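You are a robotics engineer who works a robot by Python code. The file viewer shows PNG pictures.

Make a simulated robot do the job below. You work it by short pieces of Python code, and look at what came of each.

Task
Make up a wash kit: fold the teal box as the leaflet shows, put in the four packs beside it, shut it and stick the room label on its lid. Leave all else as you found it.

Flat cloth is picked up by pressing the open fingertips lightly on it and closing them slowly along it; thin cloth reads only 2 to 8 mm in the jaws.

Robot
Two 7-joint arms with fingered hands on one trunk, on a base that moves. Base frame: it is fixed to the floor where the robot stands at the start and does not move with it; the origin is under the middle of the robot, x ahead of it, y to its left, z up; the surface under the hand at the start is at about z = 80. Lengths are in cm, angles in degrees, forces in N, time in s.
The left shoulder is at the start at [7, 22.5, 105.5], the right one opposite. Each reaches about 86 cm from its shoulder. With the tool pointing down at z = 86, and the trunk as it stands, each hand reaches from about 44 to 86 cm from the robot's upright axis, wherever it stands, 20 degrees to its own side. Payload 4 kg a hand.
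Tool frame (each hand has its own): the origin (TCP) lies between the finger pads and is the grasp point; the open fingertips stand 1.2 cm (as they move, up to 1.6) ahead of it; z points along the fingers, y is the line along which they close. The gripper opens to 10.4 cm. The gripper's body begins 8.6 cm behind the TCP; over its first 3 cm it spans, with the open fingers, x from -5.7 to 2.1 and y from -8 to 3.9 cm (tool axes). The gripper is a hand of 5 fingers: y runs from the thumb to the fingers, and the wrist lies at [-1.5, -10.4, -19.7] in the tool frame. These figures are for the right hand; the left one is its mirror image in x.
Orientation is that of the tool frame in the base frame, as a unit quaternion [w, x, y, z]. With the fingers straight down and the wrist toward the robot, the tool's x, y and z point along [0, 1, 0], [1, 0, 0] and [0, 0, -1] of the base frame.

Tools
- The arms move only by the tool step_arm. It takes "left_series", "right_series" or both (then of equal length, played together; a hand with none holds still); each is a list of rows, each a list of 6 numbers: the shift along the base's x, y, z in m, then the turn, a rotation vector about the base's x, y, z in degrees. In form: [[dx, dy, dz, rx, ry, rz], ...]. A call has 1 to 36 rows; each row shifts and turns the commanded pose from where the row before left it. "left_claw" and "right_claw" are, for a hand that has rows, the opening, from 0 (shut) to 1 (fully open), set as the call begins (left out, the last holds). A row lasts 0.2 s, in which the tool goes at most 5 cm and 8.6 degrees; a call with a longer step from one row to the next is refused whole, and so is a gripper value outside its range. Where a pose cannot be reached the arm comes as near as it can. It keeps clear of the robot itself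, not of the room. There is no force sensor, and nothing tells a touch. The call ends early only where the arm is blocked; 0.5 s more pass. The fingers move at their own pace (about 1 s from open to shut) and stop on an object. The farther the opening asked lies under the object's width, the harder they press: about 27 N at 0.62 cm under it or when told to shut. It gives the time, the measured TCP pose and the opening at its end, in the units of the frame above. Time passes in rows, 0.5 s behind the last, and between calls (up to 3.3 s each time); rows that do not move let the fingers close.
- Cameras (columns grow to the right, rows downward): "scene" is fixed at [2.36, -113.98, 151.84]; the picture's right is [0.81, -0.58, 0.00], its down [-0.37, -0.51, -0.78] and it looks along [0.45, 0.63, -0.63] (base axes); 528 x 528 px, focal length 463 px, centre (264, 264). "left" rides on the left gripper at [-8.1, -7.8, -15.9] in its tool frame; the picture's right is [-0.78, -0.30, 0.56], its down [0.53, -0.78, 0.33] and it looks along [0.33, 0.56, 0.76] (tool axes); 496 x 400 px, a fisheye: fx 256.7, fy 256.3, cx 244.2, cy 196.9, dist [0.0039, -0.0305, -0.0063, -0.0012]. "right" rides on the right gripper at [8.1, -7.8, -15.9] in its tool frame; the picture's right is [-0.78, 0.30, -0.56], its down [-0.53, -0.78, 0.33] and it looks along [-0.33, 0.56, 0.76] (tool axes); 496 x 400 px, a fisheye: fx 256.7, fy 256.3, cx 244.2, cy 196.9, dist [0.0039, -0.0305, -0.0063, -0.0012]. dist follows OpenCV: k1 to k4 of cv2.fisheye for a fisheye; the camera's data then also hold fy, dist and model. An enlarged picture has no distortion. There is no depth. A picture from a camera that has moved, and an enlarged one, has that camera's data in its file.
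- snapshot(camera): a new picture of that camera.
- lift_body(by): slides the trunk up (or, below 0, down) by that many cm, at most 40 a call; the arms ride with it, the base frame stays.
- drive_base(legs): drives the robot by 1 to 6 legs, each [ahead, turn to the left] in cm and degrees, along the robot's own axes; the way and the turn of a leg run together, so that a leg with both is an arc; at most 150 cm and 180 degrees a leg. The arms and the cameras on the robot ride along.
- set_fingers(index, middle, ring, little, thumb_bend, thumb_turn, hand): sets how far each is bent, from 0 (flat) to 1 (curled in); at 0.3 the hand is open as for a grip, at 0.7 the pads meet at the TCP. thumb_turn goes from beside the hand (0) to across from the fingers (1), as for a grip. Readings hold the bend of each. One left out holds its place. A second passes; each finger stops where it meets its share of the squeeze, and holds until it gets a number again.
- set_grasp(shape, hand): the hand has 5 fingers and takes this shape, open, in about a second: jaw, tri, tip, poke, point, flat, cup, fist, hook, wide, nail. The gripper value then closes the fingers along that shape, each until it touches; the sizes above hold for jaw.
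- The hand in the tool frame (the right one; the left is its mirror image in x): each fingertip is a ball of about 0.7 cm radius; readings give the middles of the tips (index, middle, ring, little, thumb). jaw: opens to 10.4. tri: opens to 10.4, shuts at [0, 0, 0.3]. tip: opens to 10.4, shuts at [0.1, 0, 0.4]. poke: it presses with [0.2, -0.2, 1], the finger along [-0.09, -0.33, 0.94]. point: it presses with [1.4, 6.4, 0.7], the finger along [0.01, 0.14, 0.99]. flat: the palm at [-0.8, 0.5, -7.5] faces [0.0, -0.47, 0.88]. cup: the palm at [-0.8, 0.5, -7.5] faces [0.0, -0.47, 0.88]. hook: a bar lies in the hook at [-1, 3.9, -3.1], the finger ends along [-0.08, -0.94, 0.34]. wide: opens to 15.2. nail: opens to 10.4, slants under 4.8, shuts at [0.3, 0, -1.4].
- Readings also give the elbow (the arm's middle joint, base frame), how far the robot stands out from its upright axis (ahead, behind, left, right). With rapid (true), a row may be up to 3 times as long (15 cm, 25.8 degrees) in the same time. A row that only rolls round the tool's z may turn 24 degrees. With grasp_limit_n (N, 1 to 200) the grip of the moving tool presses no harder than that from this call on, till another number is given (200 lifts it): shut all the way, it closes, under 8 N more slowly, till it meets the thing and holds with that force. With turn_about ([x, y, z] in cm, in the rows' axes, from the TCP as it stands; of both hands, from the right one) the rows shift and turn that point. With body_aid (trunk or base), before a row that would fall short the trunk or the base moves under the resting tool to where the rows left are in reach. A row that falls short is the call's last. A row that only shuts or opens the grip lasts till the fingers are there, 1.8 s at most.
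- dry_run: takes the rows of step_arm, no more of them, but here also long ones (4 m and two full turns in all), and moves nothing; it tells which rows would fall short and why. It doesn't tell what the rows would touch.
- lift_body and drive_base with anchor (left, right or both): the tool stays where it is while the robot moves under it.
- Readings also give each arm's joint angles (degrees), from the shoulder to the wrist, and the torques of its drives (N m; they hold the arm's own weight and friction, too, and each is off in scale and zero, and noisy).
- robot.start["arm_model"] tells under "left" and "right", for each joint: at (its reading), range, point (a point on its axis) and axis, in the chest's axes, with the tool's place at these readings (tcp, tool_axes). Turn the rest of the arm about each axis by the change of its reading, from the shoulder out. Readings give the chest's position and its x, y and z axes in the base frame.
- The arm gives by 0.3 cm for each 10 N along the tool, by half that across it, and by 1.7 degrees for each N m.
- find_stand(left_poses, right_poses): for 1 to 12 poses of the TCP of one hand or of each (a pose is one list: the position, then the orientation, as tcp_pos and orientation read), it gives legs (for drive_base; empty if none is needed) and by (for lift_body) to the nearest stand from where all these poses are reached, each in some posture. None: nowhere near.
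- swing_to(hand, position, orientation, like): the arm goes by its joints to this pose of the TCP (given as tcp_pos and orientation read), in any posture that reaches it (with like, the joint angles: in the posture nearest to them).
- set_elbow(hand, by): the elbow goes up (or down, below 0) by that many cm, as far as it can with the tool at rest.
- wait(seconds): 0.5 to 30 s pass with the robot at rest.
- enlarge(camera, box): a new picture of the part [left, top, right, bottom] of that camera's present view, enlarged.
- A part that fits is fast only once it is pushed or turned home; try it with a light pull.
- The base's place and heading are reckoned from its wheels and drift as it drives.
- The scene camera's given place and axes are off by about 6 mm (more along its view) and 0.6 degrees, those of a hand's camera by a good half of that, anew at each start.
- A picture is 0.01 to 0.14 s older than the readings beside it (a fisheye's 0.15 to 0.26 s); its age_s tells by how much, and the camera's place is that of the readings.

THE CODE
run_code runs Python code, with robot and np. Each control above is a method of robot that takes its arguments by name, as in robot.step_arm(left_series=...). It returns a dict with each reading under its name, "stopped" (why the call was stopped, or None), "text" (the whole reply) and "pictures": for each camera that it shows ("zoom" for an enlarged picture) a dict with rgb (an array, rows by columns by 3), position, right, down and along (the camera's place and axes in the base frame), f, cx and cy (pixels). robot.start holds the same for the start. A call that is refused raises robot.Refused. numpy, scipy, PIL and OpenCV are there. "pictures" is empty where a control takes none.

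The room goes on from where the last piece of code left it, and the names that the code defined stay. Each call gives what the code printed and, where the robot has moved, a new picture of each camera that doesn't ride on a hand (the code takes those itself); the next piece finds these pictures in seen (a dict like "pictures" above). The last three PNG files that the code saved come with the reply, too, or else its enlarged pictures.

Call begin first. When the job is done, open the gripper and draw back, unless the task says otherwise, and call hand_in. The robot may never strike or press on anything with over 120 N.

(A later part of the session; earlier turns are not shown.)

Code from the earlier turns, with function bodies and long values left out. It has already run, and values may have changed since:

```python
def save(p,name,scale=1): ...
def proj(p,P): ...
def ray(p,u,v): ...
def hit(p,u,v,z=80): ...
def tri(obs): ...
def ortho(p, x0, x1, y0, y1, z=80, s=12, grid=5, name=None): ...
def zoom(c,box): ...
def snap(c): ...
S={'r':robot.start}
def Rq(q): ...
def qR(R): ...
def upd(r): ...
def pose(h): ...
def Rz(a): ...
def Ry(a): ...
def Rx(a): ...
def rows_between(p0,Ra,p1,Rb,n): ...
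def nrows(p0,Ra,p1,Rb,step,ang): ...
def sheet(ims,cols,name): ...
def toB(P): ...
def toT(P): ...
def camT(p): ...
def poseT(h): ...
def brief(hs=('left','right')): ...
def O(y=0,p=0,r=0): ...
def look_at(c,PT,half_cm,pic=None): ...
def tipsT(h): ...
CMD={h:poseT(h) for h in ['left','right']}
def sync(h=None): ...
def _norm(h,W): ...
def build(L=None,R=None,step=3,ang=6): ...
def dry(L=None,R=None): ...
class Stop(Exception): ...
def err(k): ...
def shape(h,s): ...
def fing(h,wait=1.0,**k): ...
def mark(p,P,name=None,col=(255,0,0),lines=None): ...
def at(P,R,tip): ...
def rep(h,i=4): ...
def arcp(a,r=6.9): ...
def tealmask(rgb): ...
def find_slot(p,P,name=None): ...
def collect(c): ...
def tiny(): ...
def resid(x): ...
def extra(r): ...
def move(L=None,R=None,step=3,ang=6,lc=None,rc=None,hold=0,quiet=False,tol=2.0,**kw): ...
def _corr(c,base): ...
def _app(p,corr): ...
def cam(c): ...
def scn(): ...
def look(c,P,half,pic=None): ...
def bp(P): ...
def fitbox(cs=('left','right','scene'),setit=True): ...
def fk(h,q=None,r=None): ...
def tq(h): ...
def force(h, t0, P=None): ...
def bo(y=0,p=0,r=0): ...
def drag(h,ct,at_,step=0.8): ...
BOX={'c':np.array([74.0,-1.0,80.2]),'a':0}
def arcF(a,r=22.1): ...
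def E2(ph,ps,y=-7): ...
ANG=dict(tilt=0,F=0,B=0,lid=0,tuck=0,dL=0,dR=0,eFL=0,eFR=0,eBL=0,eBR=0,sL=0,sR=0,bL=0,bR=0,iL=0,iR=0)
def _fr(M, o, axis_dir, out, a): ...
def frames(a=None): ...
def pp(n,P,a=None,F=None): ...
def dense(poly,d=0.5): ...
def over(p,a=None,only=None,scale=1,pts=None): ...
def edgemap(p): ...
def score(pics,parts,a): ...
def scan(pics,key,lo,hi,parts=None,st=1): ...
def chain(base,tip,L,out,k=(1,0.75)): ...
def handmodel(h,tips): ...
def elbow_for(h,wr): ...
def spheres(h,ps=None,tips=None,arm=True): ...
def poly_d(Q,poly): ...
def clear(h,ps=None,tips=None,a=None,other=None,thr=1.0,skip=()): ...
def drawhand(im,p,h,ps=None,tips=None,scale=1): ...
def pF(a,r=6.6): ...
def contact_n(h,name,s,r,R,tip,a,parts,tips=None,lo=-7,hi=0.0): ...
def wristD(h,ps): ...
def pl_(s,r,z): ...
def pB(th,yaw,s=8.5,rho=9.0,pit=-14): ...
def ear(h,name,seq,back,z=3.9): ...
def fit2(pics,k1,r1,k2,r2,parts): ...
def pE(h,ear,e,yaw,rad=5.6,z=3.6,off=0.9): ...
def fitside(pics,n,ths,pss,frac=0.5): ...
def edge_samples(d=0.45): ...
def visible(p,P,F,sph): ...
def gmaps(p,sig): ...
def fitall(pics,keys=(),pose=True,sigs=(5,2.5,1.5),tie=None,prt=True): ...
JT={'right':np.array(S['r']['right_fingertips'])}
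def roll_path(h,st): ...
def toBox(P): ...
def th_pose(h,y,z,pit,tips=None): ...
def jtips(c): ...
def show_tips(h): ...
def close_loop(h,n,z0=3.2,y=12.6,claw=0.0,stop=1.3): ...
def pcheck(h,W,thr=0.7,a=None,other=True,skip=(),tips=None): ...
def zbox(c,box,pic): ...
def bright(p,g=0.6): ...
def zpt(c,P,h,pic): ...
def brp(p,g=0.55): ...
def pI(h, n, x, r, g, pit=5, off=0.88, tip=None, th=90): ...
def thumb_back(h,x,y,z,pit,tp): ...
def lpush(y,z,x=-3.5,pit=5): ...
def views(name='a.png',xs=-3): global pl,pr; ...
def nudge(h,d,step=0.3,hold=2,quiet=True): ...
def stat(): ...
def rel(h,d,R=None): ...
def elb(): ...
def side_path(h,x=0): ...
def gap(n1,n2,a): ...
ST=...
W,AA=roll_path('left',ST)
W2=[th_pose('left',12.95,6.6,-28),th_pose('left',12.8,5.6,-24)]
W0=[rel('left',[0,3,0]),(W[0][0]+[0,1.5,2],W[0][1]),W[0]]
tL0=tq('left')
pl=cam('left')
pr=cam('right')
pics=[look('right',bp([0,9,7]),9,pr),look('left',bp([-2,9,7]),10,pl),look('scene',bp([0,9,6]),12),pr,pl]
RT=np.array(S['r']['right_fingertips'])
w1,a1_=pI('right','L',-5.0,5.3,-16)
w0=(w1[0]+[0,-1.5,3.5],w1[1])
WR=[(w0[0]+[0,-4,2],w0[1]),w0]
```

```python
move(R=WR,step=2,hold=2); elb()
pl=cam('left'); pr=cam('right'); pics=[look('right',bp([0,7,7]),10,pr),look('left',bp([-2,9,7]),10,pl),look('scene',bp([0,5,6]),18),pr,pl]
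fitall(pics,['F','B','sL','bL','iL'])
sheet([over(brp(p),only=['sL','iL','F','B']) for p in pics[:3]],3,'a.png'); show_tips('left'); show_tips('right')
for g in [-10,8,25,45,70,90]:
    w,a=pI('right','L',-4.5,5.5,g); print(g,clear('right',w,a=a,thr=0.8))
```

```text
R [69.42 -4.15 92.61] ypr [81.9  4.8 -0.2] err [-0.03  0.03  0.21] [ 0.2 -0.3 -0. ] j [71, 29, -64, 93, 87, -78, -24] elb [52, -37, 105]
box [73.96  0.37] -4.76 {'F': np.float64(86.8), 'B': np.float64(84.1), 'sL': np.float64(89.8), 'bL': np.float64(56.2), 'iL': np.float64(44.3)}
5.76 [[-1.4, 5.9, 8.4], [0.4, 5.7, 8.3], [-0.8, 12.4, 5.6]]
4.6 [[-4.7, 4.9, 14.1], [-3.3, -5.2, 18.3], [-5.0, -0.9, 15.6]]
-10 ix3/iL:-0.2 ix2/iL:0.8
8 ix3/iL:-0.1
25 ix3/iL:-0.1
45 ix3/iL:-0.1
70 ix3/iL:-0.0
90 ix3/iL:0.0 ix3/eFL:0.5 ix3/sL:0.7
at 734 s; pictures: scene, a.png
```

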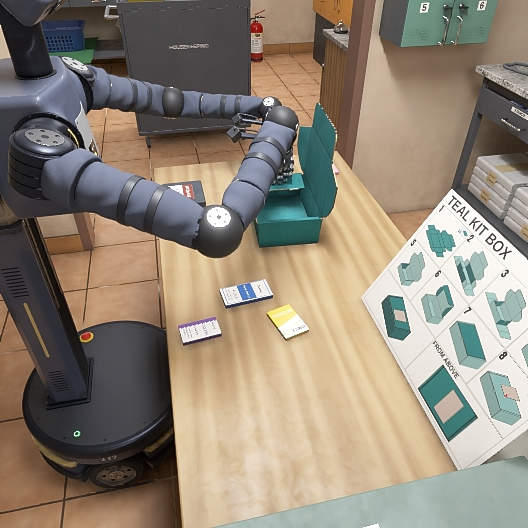

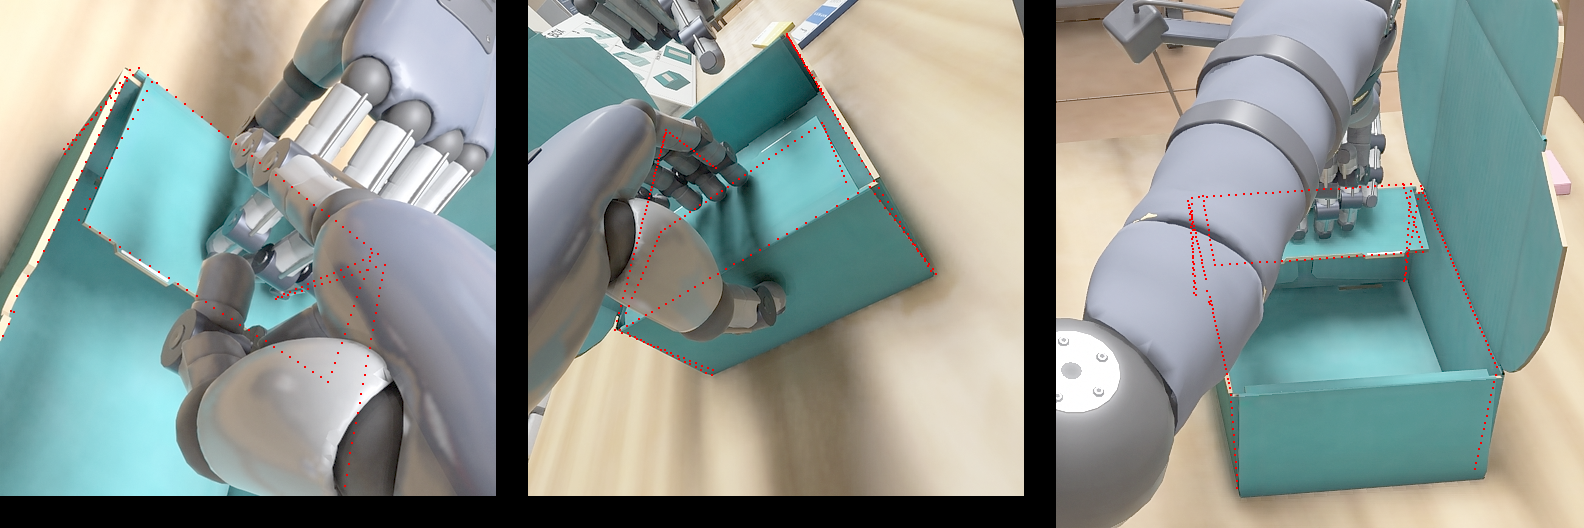

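```python
BOX['c']=np.array([73.98,0.25,80.2]); BOX['a']=-4.9
w1,_=pI('right','L',-4.3,5.3,-12)
move(R=[w1],step=1.2,quiet=True); tR0=tq('right')
w,a=pI('right','L',-4.2,5.4,16); print(clear('right',w,a=a,other=spheres('left'))); move(R=[w],step=0.8,quiet=True,hold=1); print(force('right',tR0,tipsT('right')[0]))
wb=thumb_back('left',-3.8,12.75,6.2,-45,JT['left'][4]); print(clear('left',wb,a=a,other=spheres('right')))
move(L=[thumb_back('left',-1.3,13.1,5.9,-38,JT['left'][4]),wb],step=0.8,ang=4,hold=1); tL0=tq('left'); elb()
for g in [28,40,52,62,70]:
    w,a=pI('right','L',-4.0,5.6,g); move(R=[w],step=0.7,hold=1,quiet=True); F_=force('right',tR0,tipsT('right')[0])
    print(g,np.round(toBox(tipsT('right')[0]),1),np.round(poseT('right')[0]-CMD['right'][0],2),F_,'L',force('left',tL0),np.round(toBox(tipsT('left')[4]),1))
    if np.linalg.norm(F_)>12: break
ANG.update(a)
pl=cam('left'); pr=cam('right'); pics=[look('right',bp([-2,9,4]),8,pr),look('left',bp([-2,11,6]),10,pl),look('scene',bp([0,5,6]),18),pr,pl]
fitall(pics,['F','B','sL','bL','iL'])
sheet([over(brp(p),only=['sL','iL','F','B']) for p in pics[:3]],3,'a.png'); show_tips('left'); show_tips('right')
```

```text
ix3/iL:-0.1 ix3/other-ix3:1.4
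[-0.9 -0.5 -0.9]
th3/sL:-0.0 th3/eFL:0.2 th3/bL:0.9 ix3/other-ix2:1.5
L [71.25 10.95 88.84] ypr [-94.5 -44.5  -0.6] err [ 0.16  0.01 -0.1 ] [ 0.6  0.4 -0. ] j [49, 38, -49, 70, 138, -74, -87] elb [45, 42, 97]
28 [-3.4  6.3  6.5] [ 0.15  0.01 -0.13] [-0.3 -0.2 -0.1] L [ 0.1 -0.9 -0.5] [-3.6 12.8  6.1]
40 [-3.   6.7  5.5] [0.04 0.16 0.1 ] [ 0.6 -0.3 -2. ] L [ 0.1 -1.7 -0.4] [-3.6 12.8  6.1]
52 [-3.2  7.6  4.6] [ 0.09  0.12 -0.03] [ 0.9  0.6 -1.8] L [ 0.1 -1.1  0.2] [-3.6 12.8  6.1]
62 [-3.2  7.3  2.9] [ 0.13  0.09 -0.04] [-0.1  0.8 -1.5] L [ 0.4 -1.1  0.3] [-3.7 12.8  6.1]
70 [-3.3  8.4  2.8] [ 0.12  0.03 -0.06] [ 0.1  0.6 -0.2] L [-0.2 -2.1 -0.2] [-3.5 13.   6. ]
box [73.95  0.92] -5.94 {'F': np.float64(87.4), 'B': np.float64(84.7), 'sL': np.float64(93.4), 'bL': np.float64(74.8), 'iL': np.float64(66.5)}
5.72 [[-4.2, 7.0, 11.1], [-2.5, 7.0, 10.9], [-3.7, 12.2, 6.0]]
4.55 [[-3.4, 7.6, 2.8], [-2.1, -2.3, 6.9], [-4.0, 1.9, 4.2]]
at 747 s; pictures: scene, a.png
```

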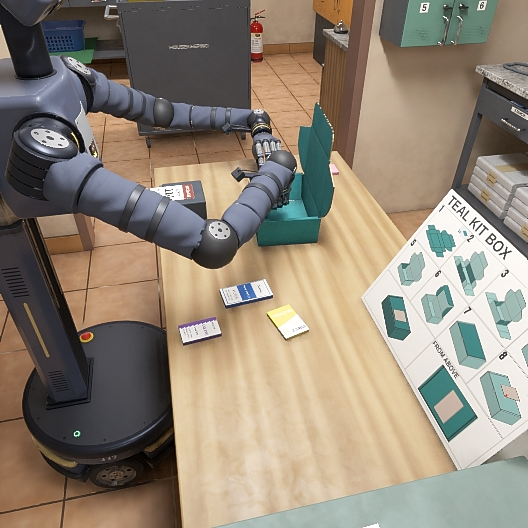

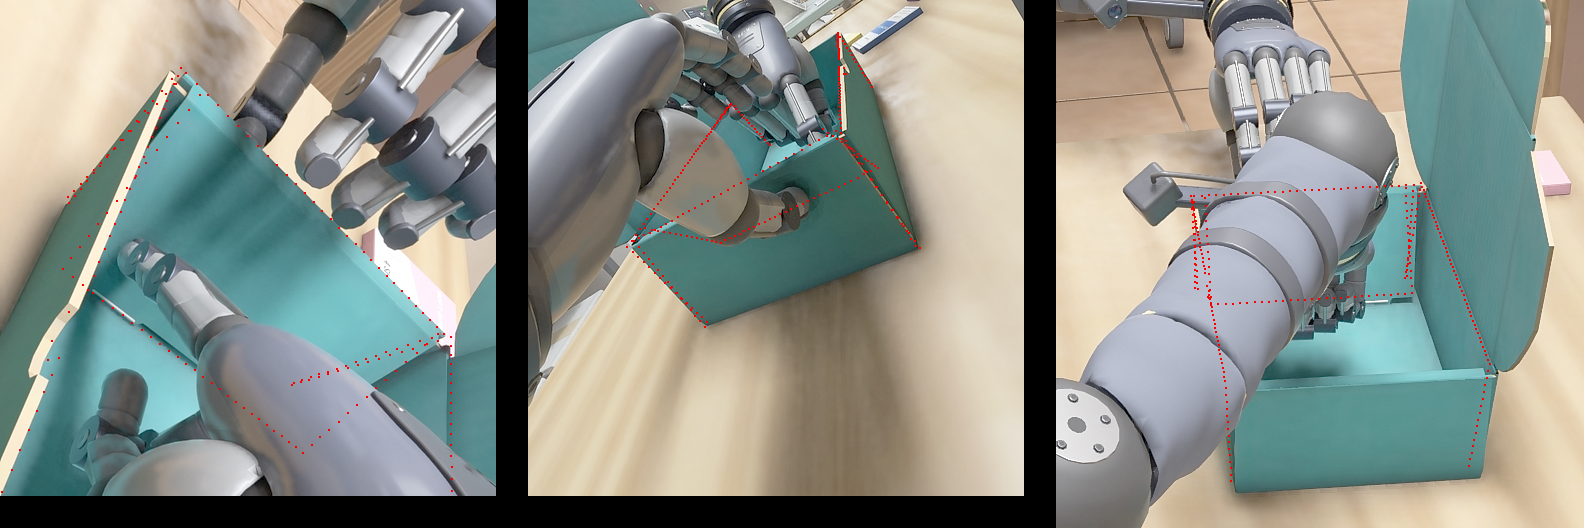

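```python
tp=JT['left'][4]; Pc=CMD['left'][0]+CMD['left'][1].apply(tp); print(toBox(Pc))
w=at(Pc+[0,0,0.0],bo(-90,-59),tp); pcheck('left',[w],thr=1.2); dry(L=[w])
move(L=[w],step=1,ang=3,hold=1); elb()
fing('left',wait=2.5,index=0.74,middle=0.74,ring=0.73)
print(np.round(toBox(tipsT('left')),2))
RT0=np.array([1.2,9.7,-2.6])
def rpush(y,z,x=-3.4): return at(bp([x,y,z]),bo(87,5),RT0)
def views2(name='a.png'):
    global pl,pr
    pl=cam('left'); pr=cam('right')
    a=look('right',bp([-4,11,0.5]),2.5,pr); b=look('right',bp([-5,11.5,8]),3.5,pr); c=look('left',bp([-4.5,11.5,8]),3.5,pl)
    sheet([brp(a),brp(b),brp(c)],3,name); return [brp(a),brp(b),brp(c)]
def stat2():
    print('F R',force('right',tR0,tipsT('right')[0]),'L',force('left',tL0,tipsT('left')[1]))
    print('Rtip',np.round(toBox(tipsT('right')[0]),2),'Ltips',np.round(toBox(tipsT('left'))[[0,1,2,4]],2).tolist())
    print('err',[np.round(Rz(-BOX['a']).apply(poseT(h)[0]-CMD[h][0]),2) for h in ('left','right')],'elbows',[round(S['r'][h+'_elbow'][2],1) for h in ('left','right')])
tL0=tq('left'); print(toBox(CMD['right'][0]+CMD['right'][1].apply(RT0)))
move(R=[rpush(8.8,2.7),rpush(9.9,2.6)],step=0.5,hold=2,quiet=True); stat2(); views2(); tiny()
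```

```text
[-3.93710738 12.02008572  6.2       ]
check 3 [(-0.5, 'th3/eFL', 0), (-0.3, 'th3/sL', 0), (0.9, 'th3/bL', 0)]
every row is in reach
L [71.37 11.8  89.25] ypr [-95.9 -58.7  -0.2] err [ 0.24  0.13 -0.18] [ 0.3  0.1 -0.2] j [44, 32, -40, 60, 143, -85, -94] elb [45, 39, 94]
left [0.74, 0.74, 0.73, 0.48, 0.55, 1.0] [[-0.56, -0.2, -0.24], [0.97, -0.17, -0.37], [2.66, 0.09, -0.48], [4.22, 3.73, -1.2], [-0.01, -3.64, 0.25]]
[[-4.25 10.89  9.2 ]
 [-2.71 10.97  9.29]
 [-1.02 10.92  9.56]
 [ 0.53  9.62 13.04]
 [-3.69 12.26  6.01]]
[-4.01566578  7.84169732  2.97247426]
F R [ 1.6 12.  -0.7] L [ -1.2 -10.5  -1.9]
Rtip [-2.96  9.1   2.31] Ltips [[-4.12, 11.51, 9.48], [-2.59, 11.61, 9.57], [-0.9, 11.56, 9.85], [-3.47, 13.13, 6.1]]
err [array([0.37, 0.8 , 0.09]), array([ 0.15, -0.48, -0.1 ])] elbows [94.0, 99.5]
at 755 s; pictures: scene, a.png, t.png
```

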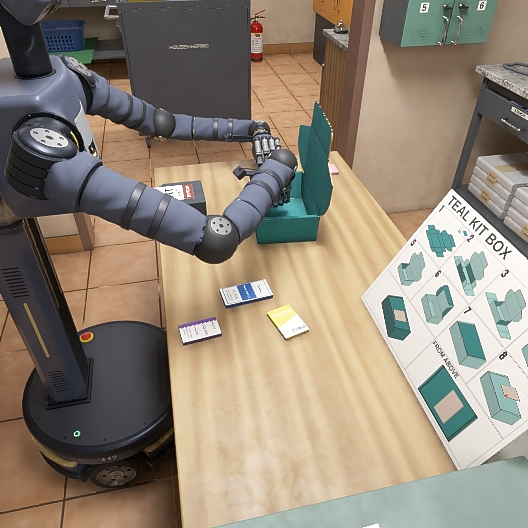

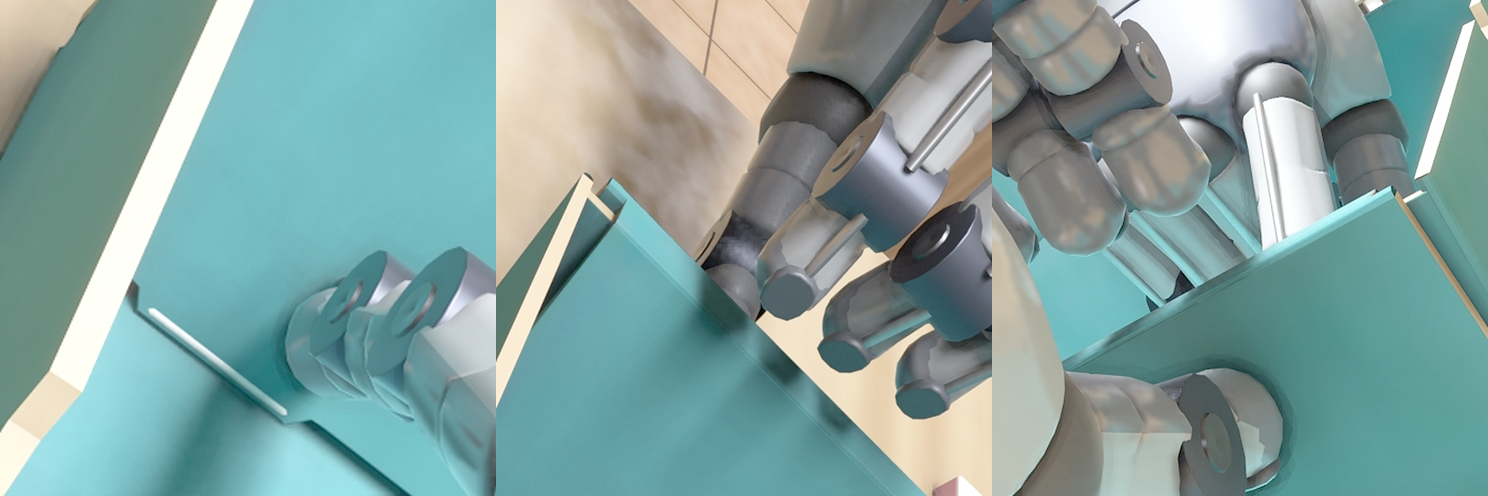

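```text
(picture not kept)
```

```python
ANG.update(sL=90,bL=90,iL=78)
pics=[look('right',bp([-2,9,4]),8,pr),look('left',bp([-2,11,6]),10,pl),look('scene',bp([0,5,6]),18),pr,pl]
fitall(pics,['F','B','sL','bL','iL'])
z1=look('right',bp([-4,11,0.5]),2.5,pr); z2=look('scene',bp([4,11,0.5]),3.5); z3=look('scene',bp([6,11,7.5]),3.5)
sl=[bp([x,y,0.22]) for x in (-5.6,-2.5,2.5,5.6) for y in (11.2,11.64)]
sheet([over(brp(p),only=['sL','iL','F','B'],pts=sl) for p in pics[:3]+[z1,z2,z3]],3,'a.png'); stat2()
```

```text
box [74.14  1.84] -6.88 {'F': np.float64(87.4), 'B': np.float64(84.7), 'sL': np.float64(94.8), 'bL': np.float64(82.4), 'iL': np.float64(68.9)}
F R [ 1.6 12.  -0.7] L [ -1.2 -10.5  -1.9]
Rtip [-3.18  8.11  2.31] Ltips [[-4.38, 10.5, 9.48], [-2.85, 10.62, 9.57], [-1.16, 10.6, 9.85], [-3.76, 12.13, 6.1]]
err [array([0.35, 0.8 , 0.09]), array([ 0.16, -0.48, -0.1 ])] elbows [94.0, 99.5]
at 755 s; pictures: a.png
```

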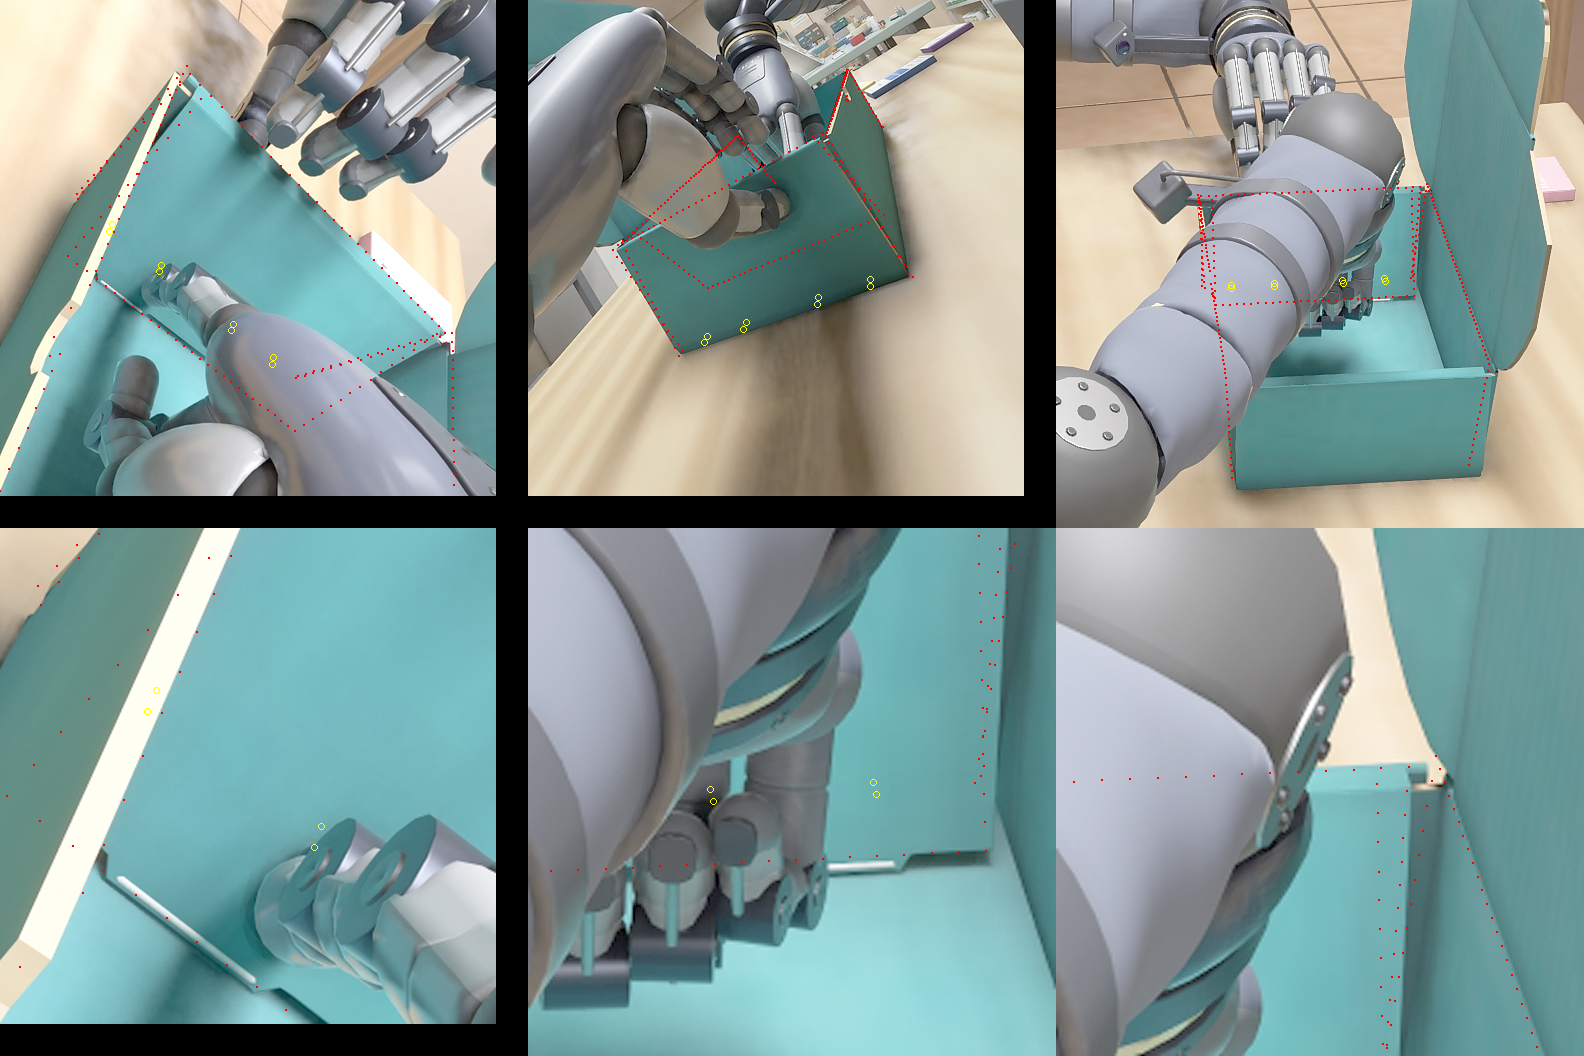

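```python
nudge('right',[0,-1.1,0.1],step=0.4); stat2()
fing('left',wait=2.5,index=0.35,middle=0.35,ring=0.35,little=0.35)
pl=cam('left'); pr=cam('right'); pics=[look('right',bp([-2,9,4]),8,pr),look('left',bp([-2,11,6]),10,pl),look('scene',bp([0,5,6]),18),pr,pl]
fitall(pics,['F','B','sL','bL','iL'],sigs=(2.5,1.5)); stat2()
tp=np.array(S['r']['left_fingertips'])[4]; Pc=toBox(CMD['left'][0]+CMD['left'][1].apply(tp)); print(Pc)
WL=[at(bp([Pc[0],Pc[1]+0.45,5.5]),bo(-90,-52),tp),at(bp([Pc[0],Pc[1]+0.7,3.0]),bo(-90,-45),tp)]
pcheck('left',WL,thr=1.0); dry(L=WL)
sheet([over(brp(p),only=['sL','iL','F','B']) for p in pics[:3]],3,'a.png')
```

```text
F R [-2.6  4.4  1.3] L [ 1.1 -4.4 -1.4]
Rtip [-3.33  7.66  2.65] Ltips [[-4.59, 10.07, 9.43], [-3.06, 10.17, 9.52], [-1.37, 10.15, 9.79], [-4.23, 11.61, 6.08]]
err [array([0.14, 0.36, 0.04]), array([ 0.27, -0.23, -0.05])] elbows [93.8, 99.5]
left [0.35, 0.35, 0.35, 0.35, 0.5, 0.99] [[-0.53, 5.24, 0.44], [1.16, 5.33, 0.36], [2.72, 5.32, 0.1], [4.34, 5.24, -1.73], [-0.08, -3.76, 0.19]]
box [74.13  1.  ] -6.0 {'F': np.float64(86.3), 'B': np.float64(85.0), 'sL': np.float64(92.2), 'bL': np.float64(87.0), 'iL': np.float64(67.4)}
F R [-1.7  3.5 -0.7] L [ 1.4 -2.5 -0.3]
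Rtip [-3.36  8.38  2.61] Ltips [[-4.5, 7.41, 13.62], [-2.81, 7.42, 13.74], [-1.24, 7.63, 13.86], [-4.04, 12.34, 6.09]]
err [array([ 0.14,  0.22, -0.04]), array([ 0.14, -0.15,  0.06])] elbows [94.2, 99.8]
[-4.18553872 12.07757972  6.10920666]
check 4 [(-0.3, 'th3/eFL', 0), (-0.2, 'th3/sL', 0), (1.5, 'mid3/other-ix1', 3), (2.9, 'mid3/other-palm', 2)]
every row is in reach
at 761 s; pictures: scene, a.png
```

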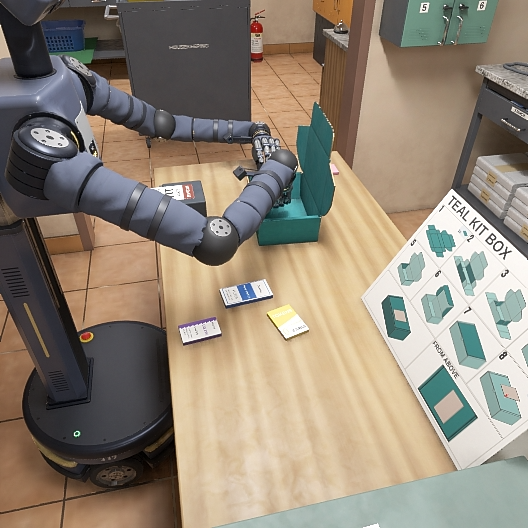

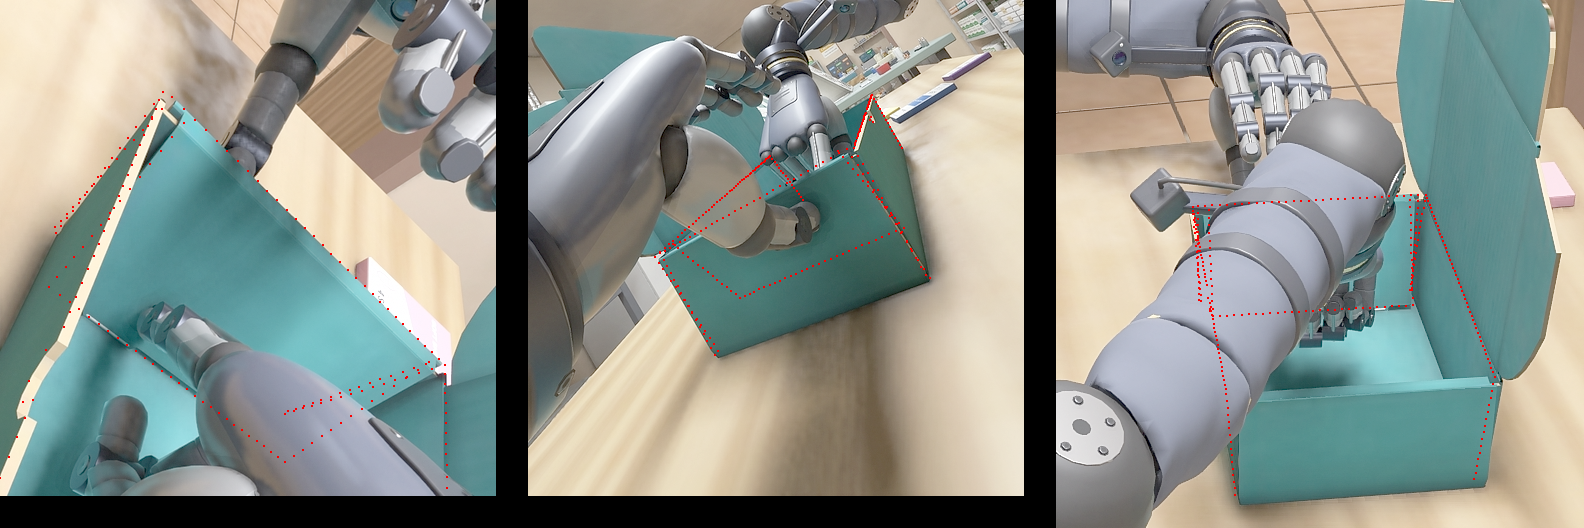

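```python
WL=[at(bp([-3.9,Pc[1]+0.45,5.3]),bo(-90,-56),tp),at(bp([-3.7,Pc[1]+0.7,3.0]),bo(-90,-53),tp)]
print(clear('left',WL[1],other=spheres('right',rel('right',[0,2,0])),thr=1))
move(L=WL,step=0.7,ang=3,hold=1); elb(); stat2()
IM=[]
for k in range(5):
    nudge('right',[0,0.55,-0.08],step=0.3,hold=1); stat2()
    if np.linalg.norm(force('right',tR0,tipsT('right')[0]))>13: break
pl=cam('left'); pr=cam('right'); pics=[look('right',bp([-2,9,4]),8,pr),look('left',bp([-2,11,6]),10,pl),look('scene',bp([0,5,6]),18),pr,pl]
ANG.update(iL=85)
fitall(pics,['F','B','sL','bL','iL']); stat2()
sheet([over(brp(p),only=['sL','iL','F','B']) for p in pics[:3]]+views2(),3,'a.png')
```

```text
th3/sL:0.1 th3/eFL:0.2 th3/other-ix3:0.8
L [71.94 12.1  86.05] ypr [-95.9 -52.3  -0.2] err [ 0.3   0.12 -0.07] [ 0.7  0.1 -0.1] j [45, 31, -42, 56, 138, -85, -95] elb [45, 38, 94]
F R [0.3 2.4 0.5] L [-0.6 -0.8 -0.9]
Rtip [-3.5   8.99  3.  ] Ltips [[-3.86, 7.27, 9.93], [-2.17, 7.27, 10.05], [-0.61, 7.48, 10.19], [-3.31, 12.77, 3.17]]
err [array([ 0.29,  0.15, -0.07]), array([ 0.02,  0.01, -0.04])] elbows [94.2, 99.5]
F R [-4.8  6.   0.4] L [ 1.7 -6.9 -1.9]
Rtip [-3.6   9.5   3.42] Ltips [[-3.83, 7.31, 10.01], [-2.13, 7.32, 10.12], [-0.57, 7.53, 10.26], [-3.49, 12.98, 3.14]]
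err [array([0.3 , 0.21, 0.02]), array([ 0.29, -0.23,  0.23])] elbows [94.0, 99.5]
F R [-3.9  5.9  0.3] L [ 1.4 -5.6 -1.6]
Rtip [-3.52  8.97  2.  ] Ltips [[-3.8, 7.29, 10.0], [-2.11, 7.29, 10.11], [-0.55, 7.5, 10.25], [-3.46, 12.96, 3.13]]
err [array([0.32, 0.19, 0.01]), array([ 0.26, -0.24, -0.01])] elbows [94.0, 99.7]
F R [0.9 9.9 0.1] L [-0.8 -8.1 -1.7]
Rtip [-3.29  9.72  2.24] Ltips [[-3.79, 7.68, 10.03], [-2.1, 7.69, 10.15], [-0.54, 7.9, 10.3], [-3.14, 13.51, 3.01]]
err [array([0.35, 0.6 , 0.06]), array([ 0.03, -0.24, -0.01])] elbows [94.1, 99.5]
F R [ 2.8 12.5 -0.5] L [ -1.4 -10.8  -1.7]
Rtip [-3.23 10.2   2.22] Ltips [[-3.85, 7.72, 10.08], [-2.16, 7.73, 10.2], [-0.6, 7.95, 10.36], [-3.19, 13.65, 3.0]]
err [array([0.29, 0.64, 0.12]), array([ 0.09, -0.37,  0.12])] elbows [94.2, 99.3]
F R [ 1.5 14.  -5.9] L [ -1.6 -11.7  -1.1]
Rtip [-3.28 10.27  2.25] Ltips [[-3.85, 7.7, 10.09], [-2.16, 7.71, 10.21], [-0.61, 7.93, 10.36], [-3.2, 13.66, 3.03]]
err [array([0.28, 0.64, 0.14]), array([ 0.21, -0.43,  0.27])] elbows [94.2, 99.3]
box [74.28  2.37] -6.94 {'F': np.float64(86.6), 'B': np.float64(85.2), 'sL': np.float64(92.0), 'bL': np.float64(79.0), 'iL': np.float64(83.6)}
F R [ 1.5 14.  -5.9] L [ -1.6 -11.7  -1.1]
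Rtip [-3.43  8.83  2.25] Ltips [[-3.96, 6.26, 10.09], [-2.27, 6.3, 10.21], [-0.72, 6.54, 10.36], [-3.4, 12.23, 3.03]]
err [array([0.27, 0.64, 0.14]), array([ 0.22, -0.43,  0.27])] elbows [94.2, 99.3]
at 768 s; pictures: scene, a.png
```

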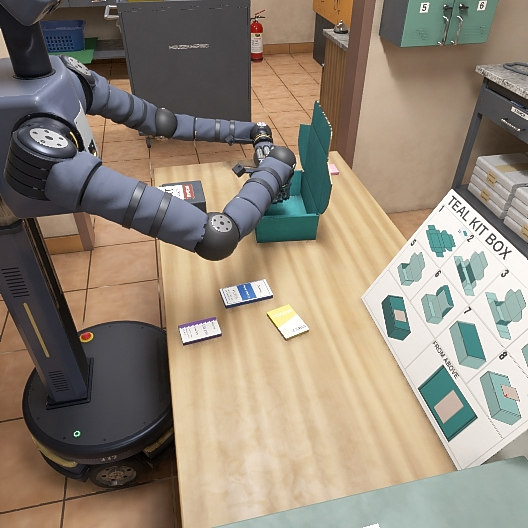

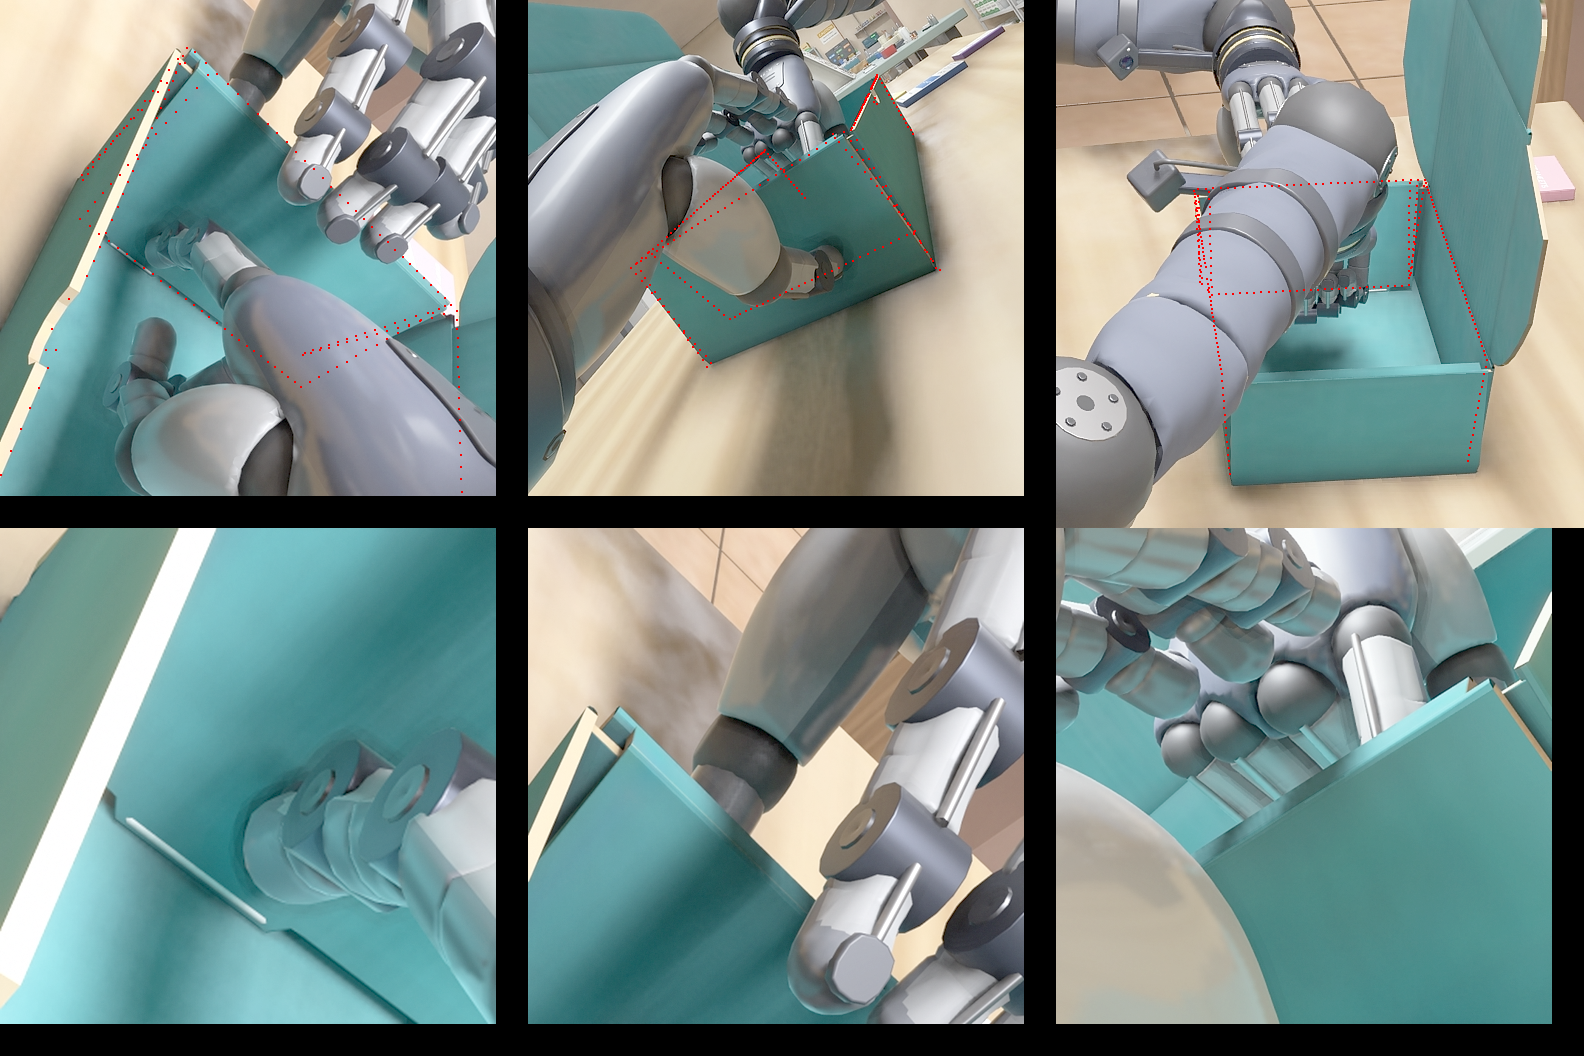

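```python
IM=[]
for k in range(3):
    nudge('right',[0,0.3,0.5],step=0.3,hold=1); stat2(); IM+=views2()
    if np.linalg.norm(force('right',tR0,tipsT('right')[0]))>22: break
sheet(IM,3,'a.png')
```

```text
F R [ 0.  13.  -1.5] L [ -1.2 -11.1  -1.7]
Rtip [-3.46  8.98  2.35] Ltips [[-3.95, 6.29, 10.09], [-2.26, 6.32, 10.21], [-0.71, 6.56, 10.36], [-3.38, 12.22, 3.01]]
err [array([0.29, 0.65, 0.13]), array([ 0.3 , -0.43,  0.14])] elbows [94.2, 99.6]
F R [-0.8  9.4  1.1] L [ -1.  -10.4  -1.7]
Rtip [-3.33  9.22  2.28] Ltips [[-3.93, 6.3, 10.08], [-2.24, 6.33, 10.19], [-0.68, 6.57, 10.34], [-3.37, 12.23, 2.99]]
err [array([0.31, 0.66, 0.11]), array([ 0.27, -0.3 ,  0.06])] elbows [94.5, 99.5]
F R [-0.3  8.6  3.5] L [-0.8 -9.6 -1.8]
Rtip [-3.61  9.2   2.49] Ltips [[-3.93, 6.26, 10.03], [-2.24, 6.3, 10.15], [-0.68, 6.54, 10.3], [-3.51, 12.17, 2.95]]
err [array([0.31, 0.63, 0.07]), array([ 0.09, -0.36, -0.11])] elbows [94.1, 100.0]
at 771 s; pictures: scene, a.png
```

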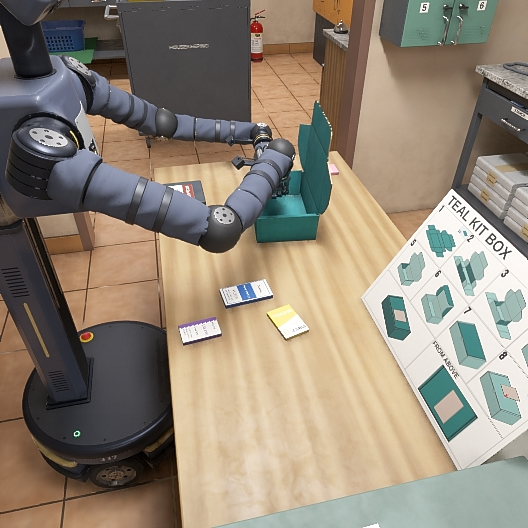

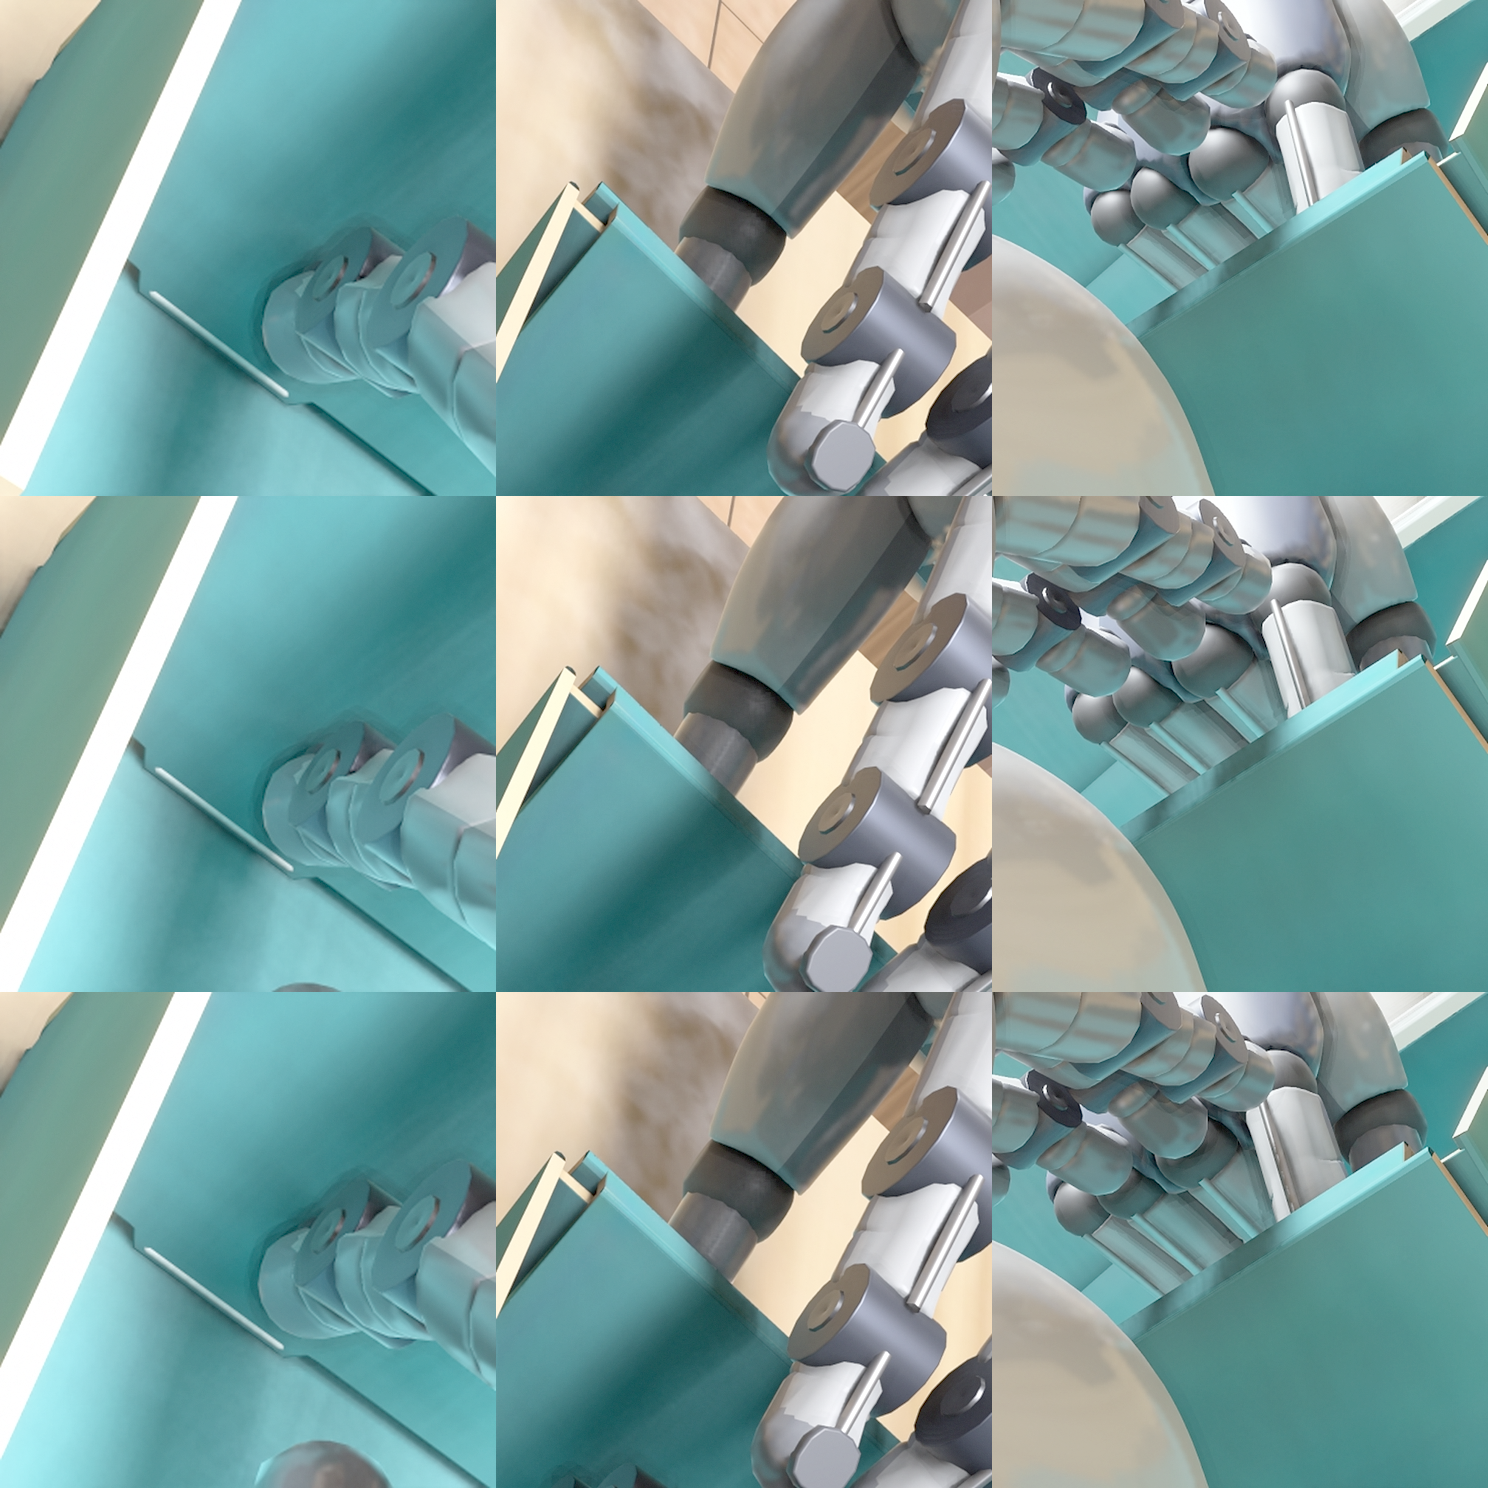

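```python
print(S['r']['right_fingertips'],S['r']['right_bend'])
Pc=toBox(CMD['right'][0]+CMD['right'][1].apply(RT0)); print(Pc)
for pit in (5,-5,-12,-18):
    w=at(bp([-3.6,10.6,3.0]),bo(87,pit),RT0); print(pit,wristD('right',w),clear('right',w,a={'bL':80,'iL':95},other=spheres('left'),thr=1.2))
w=at(bp([-3.6,10.3,3.0]),bo(87,-12),RT0); dry(R=[w])
```

```text
[[1.09, 8.45, -1.37], [-0.92, -0.73, -5.64], [-2.33, -0.93, -6.34], [-3.6, -0.96, -6.73], [1.09, 3.62, -3.34]] [0.12, 1.0, 1.0, 1.0, 1.0, 0.94]
[-3.76363927 10.91013862  3.8       ]
5 52.2 palm/other-mid3:0.2 ix3/iL:0.5 ix3/floor:0.9 ix3/table:1.1 ix2/iL:1.2
-5 51.8 ix3/iL:0.3 ix3/floor:0.7 ix3/table:0.9 ix3/other-th3:1.5
-12 52.0 ix3/iL:0.1 cuff/bR:0.5 cuff/iR:0.5 ix3/floor:0.5 th2/floor:0.7 ix3/table:0.8 th3/floor:0.8 th2/table:0.9 cuff/sR:1.0
-18 52.4 cuff/iR:-1.3 cuff/bR:-1.2 cuff/sR:-0.7 cuff/eFR:-0.4 wrist/bR:-0.4 wrist/iR:-0.4 wrist/sR:-0.3 th2/floor:-0.2 ix3/iL:-0.1
every row is in reach
at 771 s; pictures: scene
```

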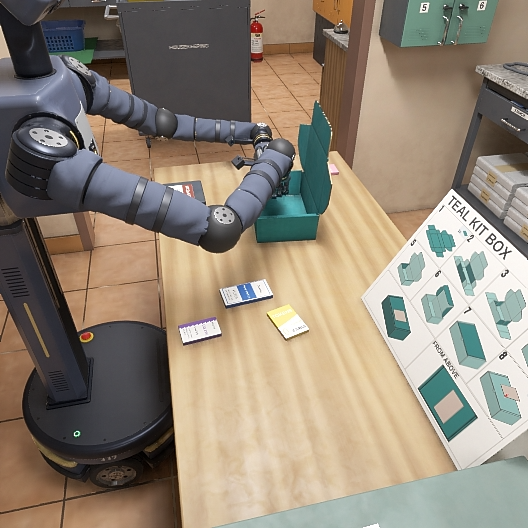

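```python
def rpush(y,z,x=-3.6,pit=-8): return at(bp([x,y,z]),bo(87,pit),RT0)
move(R=[rpush(10.2,3.2,pit=-2),rpush(10.0,3.0)],step=0.4,ang=2.5,hold=1,quiet=True); stat2(); print(S['r']['right_fingertips'][0],S['r']['right_bend'])
fing('right',wait=1.0,index=0.0); stat2()
IM=views2()
for y in (10.5,11.0):
    move(R=[rpush(y,3.0)],step=0.25,hold=1,quiet=True); stat2(); print(S['r']['right_fingertips'][0]); IM+=views2()
    if np.linalg.norm(force('right',tR0,tipsT('right')[0]))>22: break
sheet(IM,3,'a.png')
```

```text
F R [ 0.9  7.4 -2. ] L [-1.  -8.  -1.2]
Rtip [-3.38  8.98  1.96] Ltips [[-4.06, 6.2, 9.97], [-2.37, 6.24, 10.09], [-0.81, 6.48, 10.24], [-3.58, 12.07, 2.87]]
err [array([0.18, 0.56, 0.  ]), array([ 0.16, -0.11,  0.2 ])] elbows [94.1, 96.0]
[1.05, 8.65, -1.41] [0.08, 1.0, 1.0, 1.0, 1.0, 0.94]
right [0.08, 1.0, 1.0, 1.0, 1.0, 0.94] [[1.2, 8.72, -1.36], [-0.92, -0.73, -5.64], [-2.33, -0.93, -6.34], [-3.6, -0.96, -6.73], [1.09, 3.62, -3.34]]
F R [-0.   7.4 -1.1] L [-1.  -8.3 -1.5]
Rtip [-3.55  8.97  2.04] Ltips [[-4.06, 6.2, 9.97], [-2.37, 6.23, 10.09], [-0.82, 6.47, 10.24], [-3.58, 12.07, 2.87]]
err [array([0.18, 0.56, 0.  ]), array([ 0.11, -0.2 ,  0.3 ])] elbows [94.1, 96.0]
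F R [-0.4 10.9 -2. ] L [-1.  -9.8 -1.3]
Rtip [-3.31  9.14  2.01] Ltips [[-4.07, 6.18, 9.97], [-2.38, 6.22, 10.09], [-0.82, 6.45, 10.24], [-3.57, 12.09, 2.89]]
err [array([0.18, 0.56, 0.01]), array([ 0.25, -0.29,  0.25])] elbows [94.1, 95.8]
[1.12, 8.5, -1.32]
F R [ 0.9 12.9 -4.3] L [ -1.1 -10.1  -1.2]
Rtip [-3.61  9.63  1.93] Ltips [[-4.08, 6.22, 9.99], [-2.39, 6.26, 10.11], [-0.83, 6.49, 10.26], [-3.58, 12.13, 2.91]]
err [array([0.17, 0.6 , 0.03]), array([ 0.11, -0.26,  0.24])] elbows [94.1, 95.8]
[1.27, 8.45, -1.21]
at 778 s; pictures: scene, a.png
```

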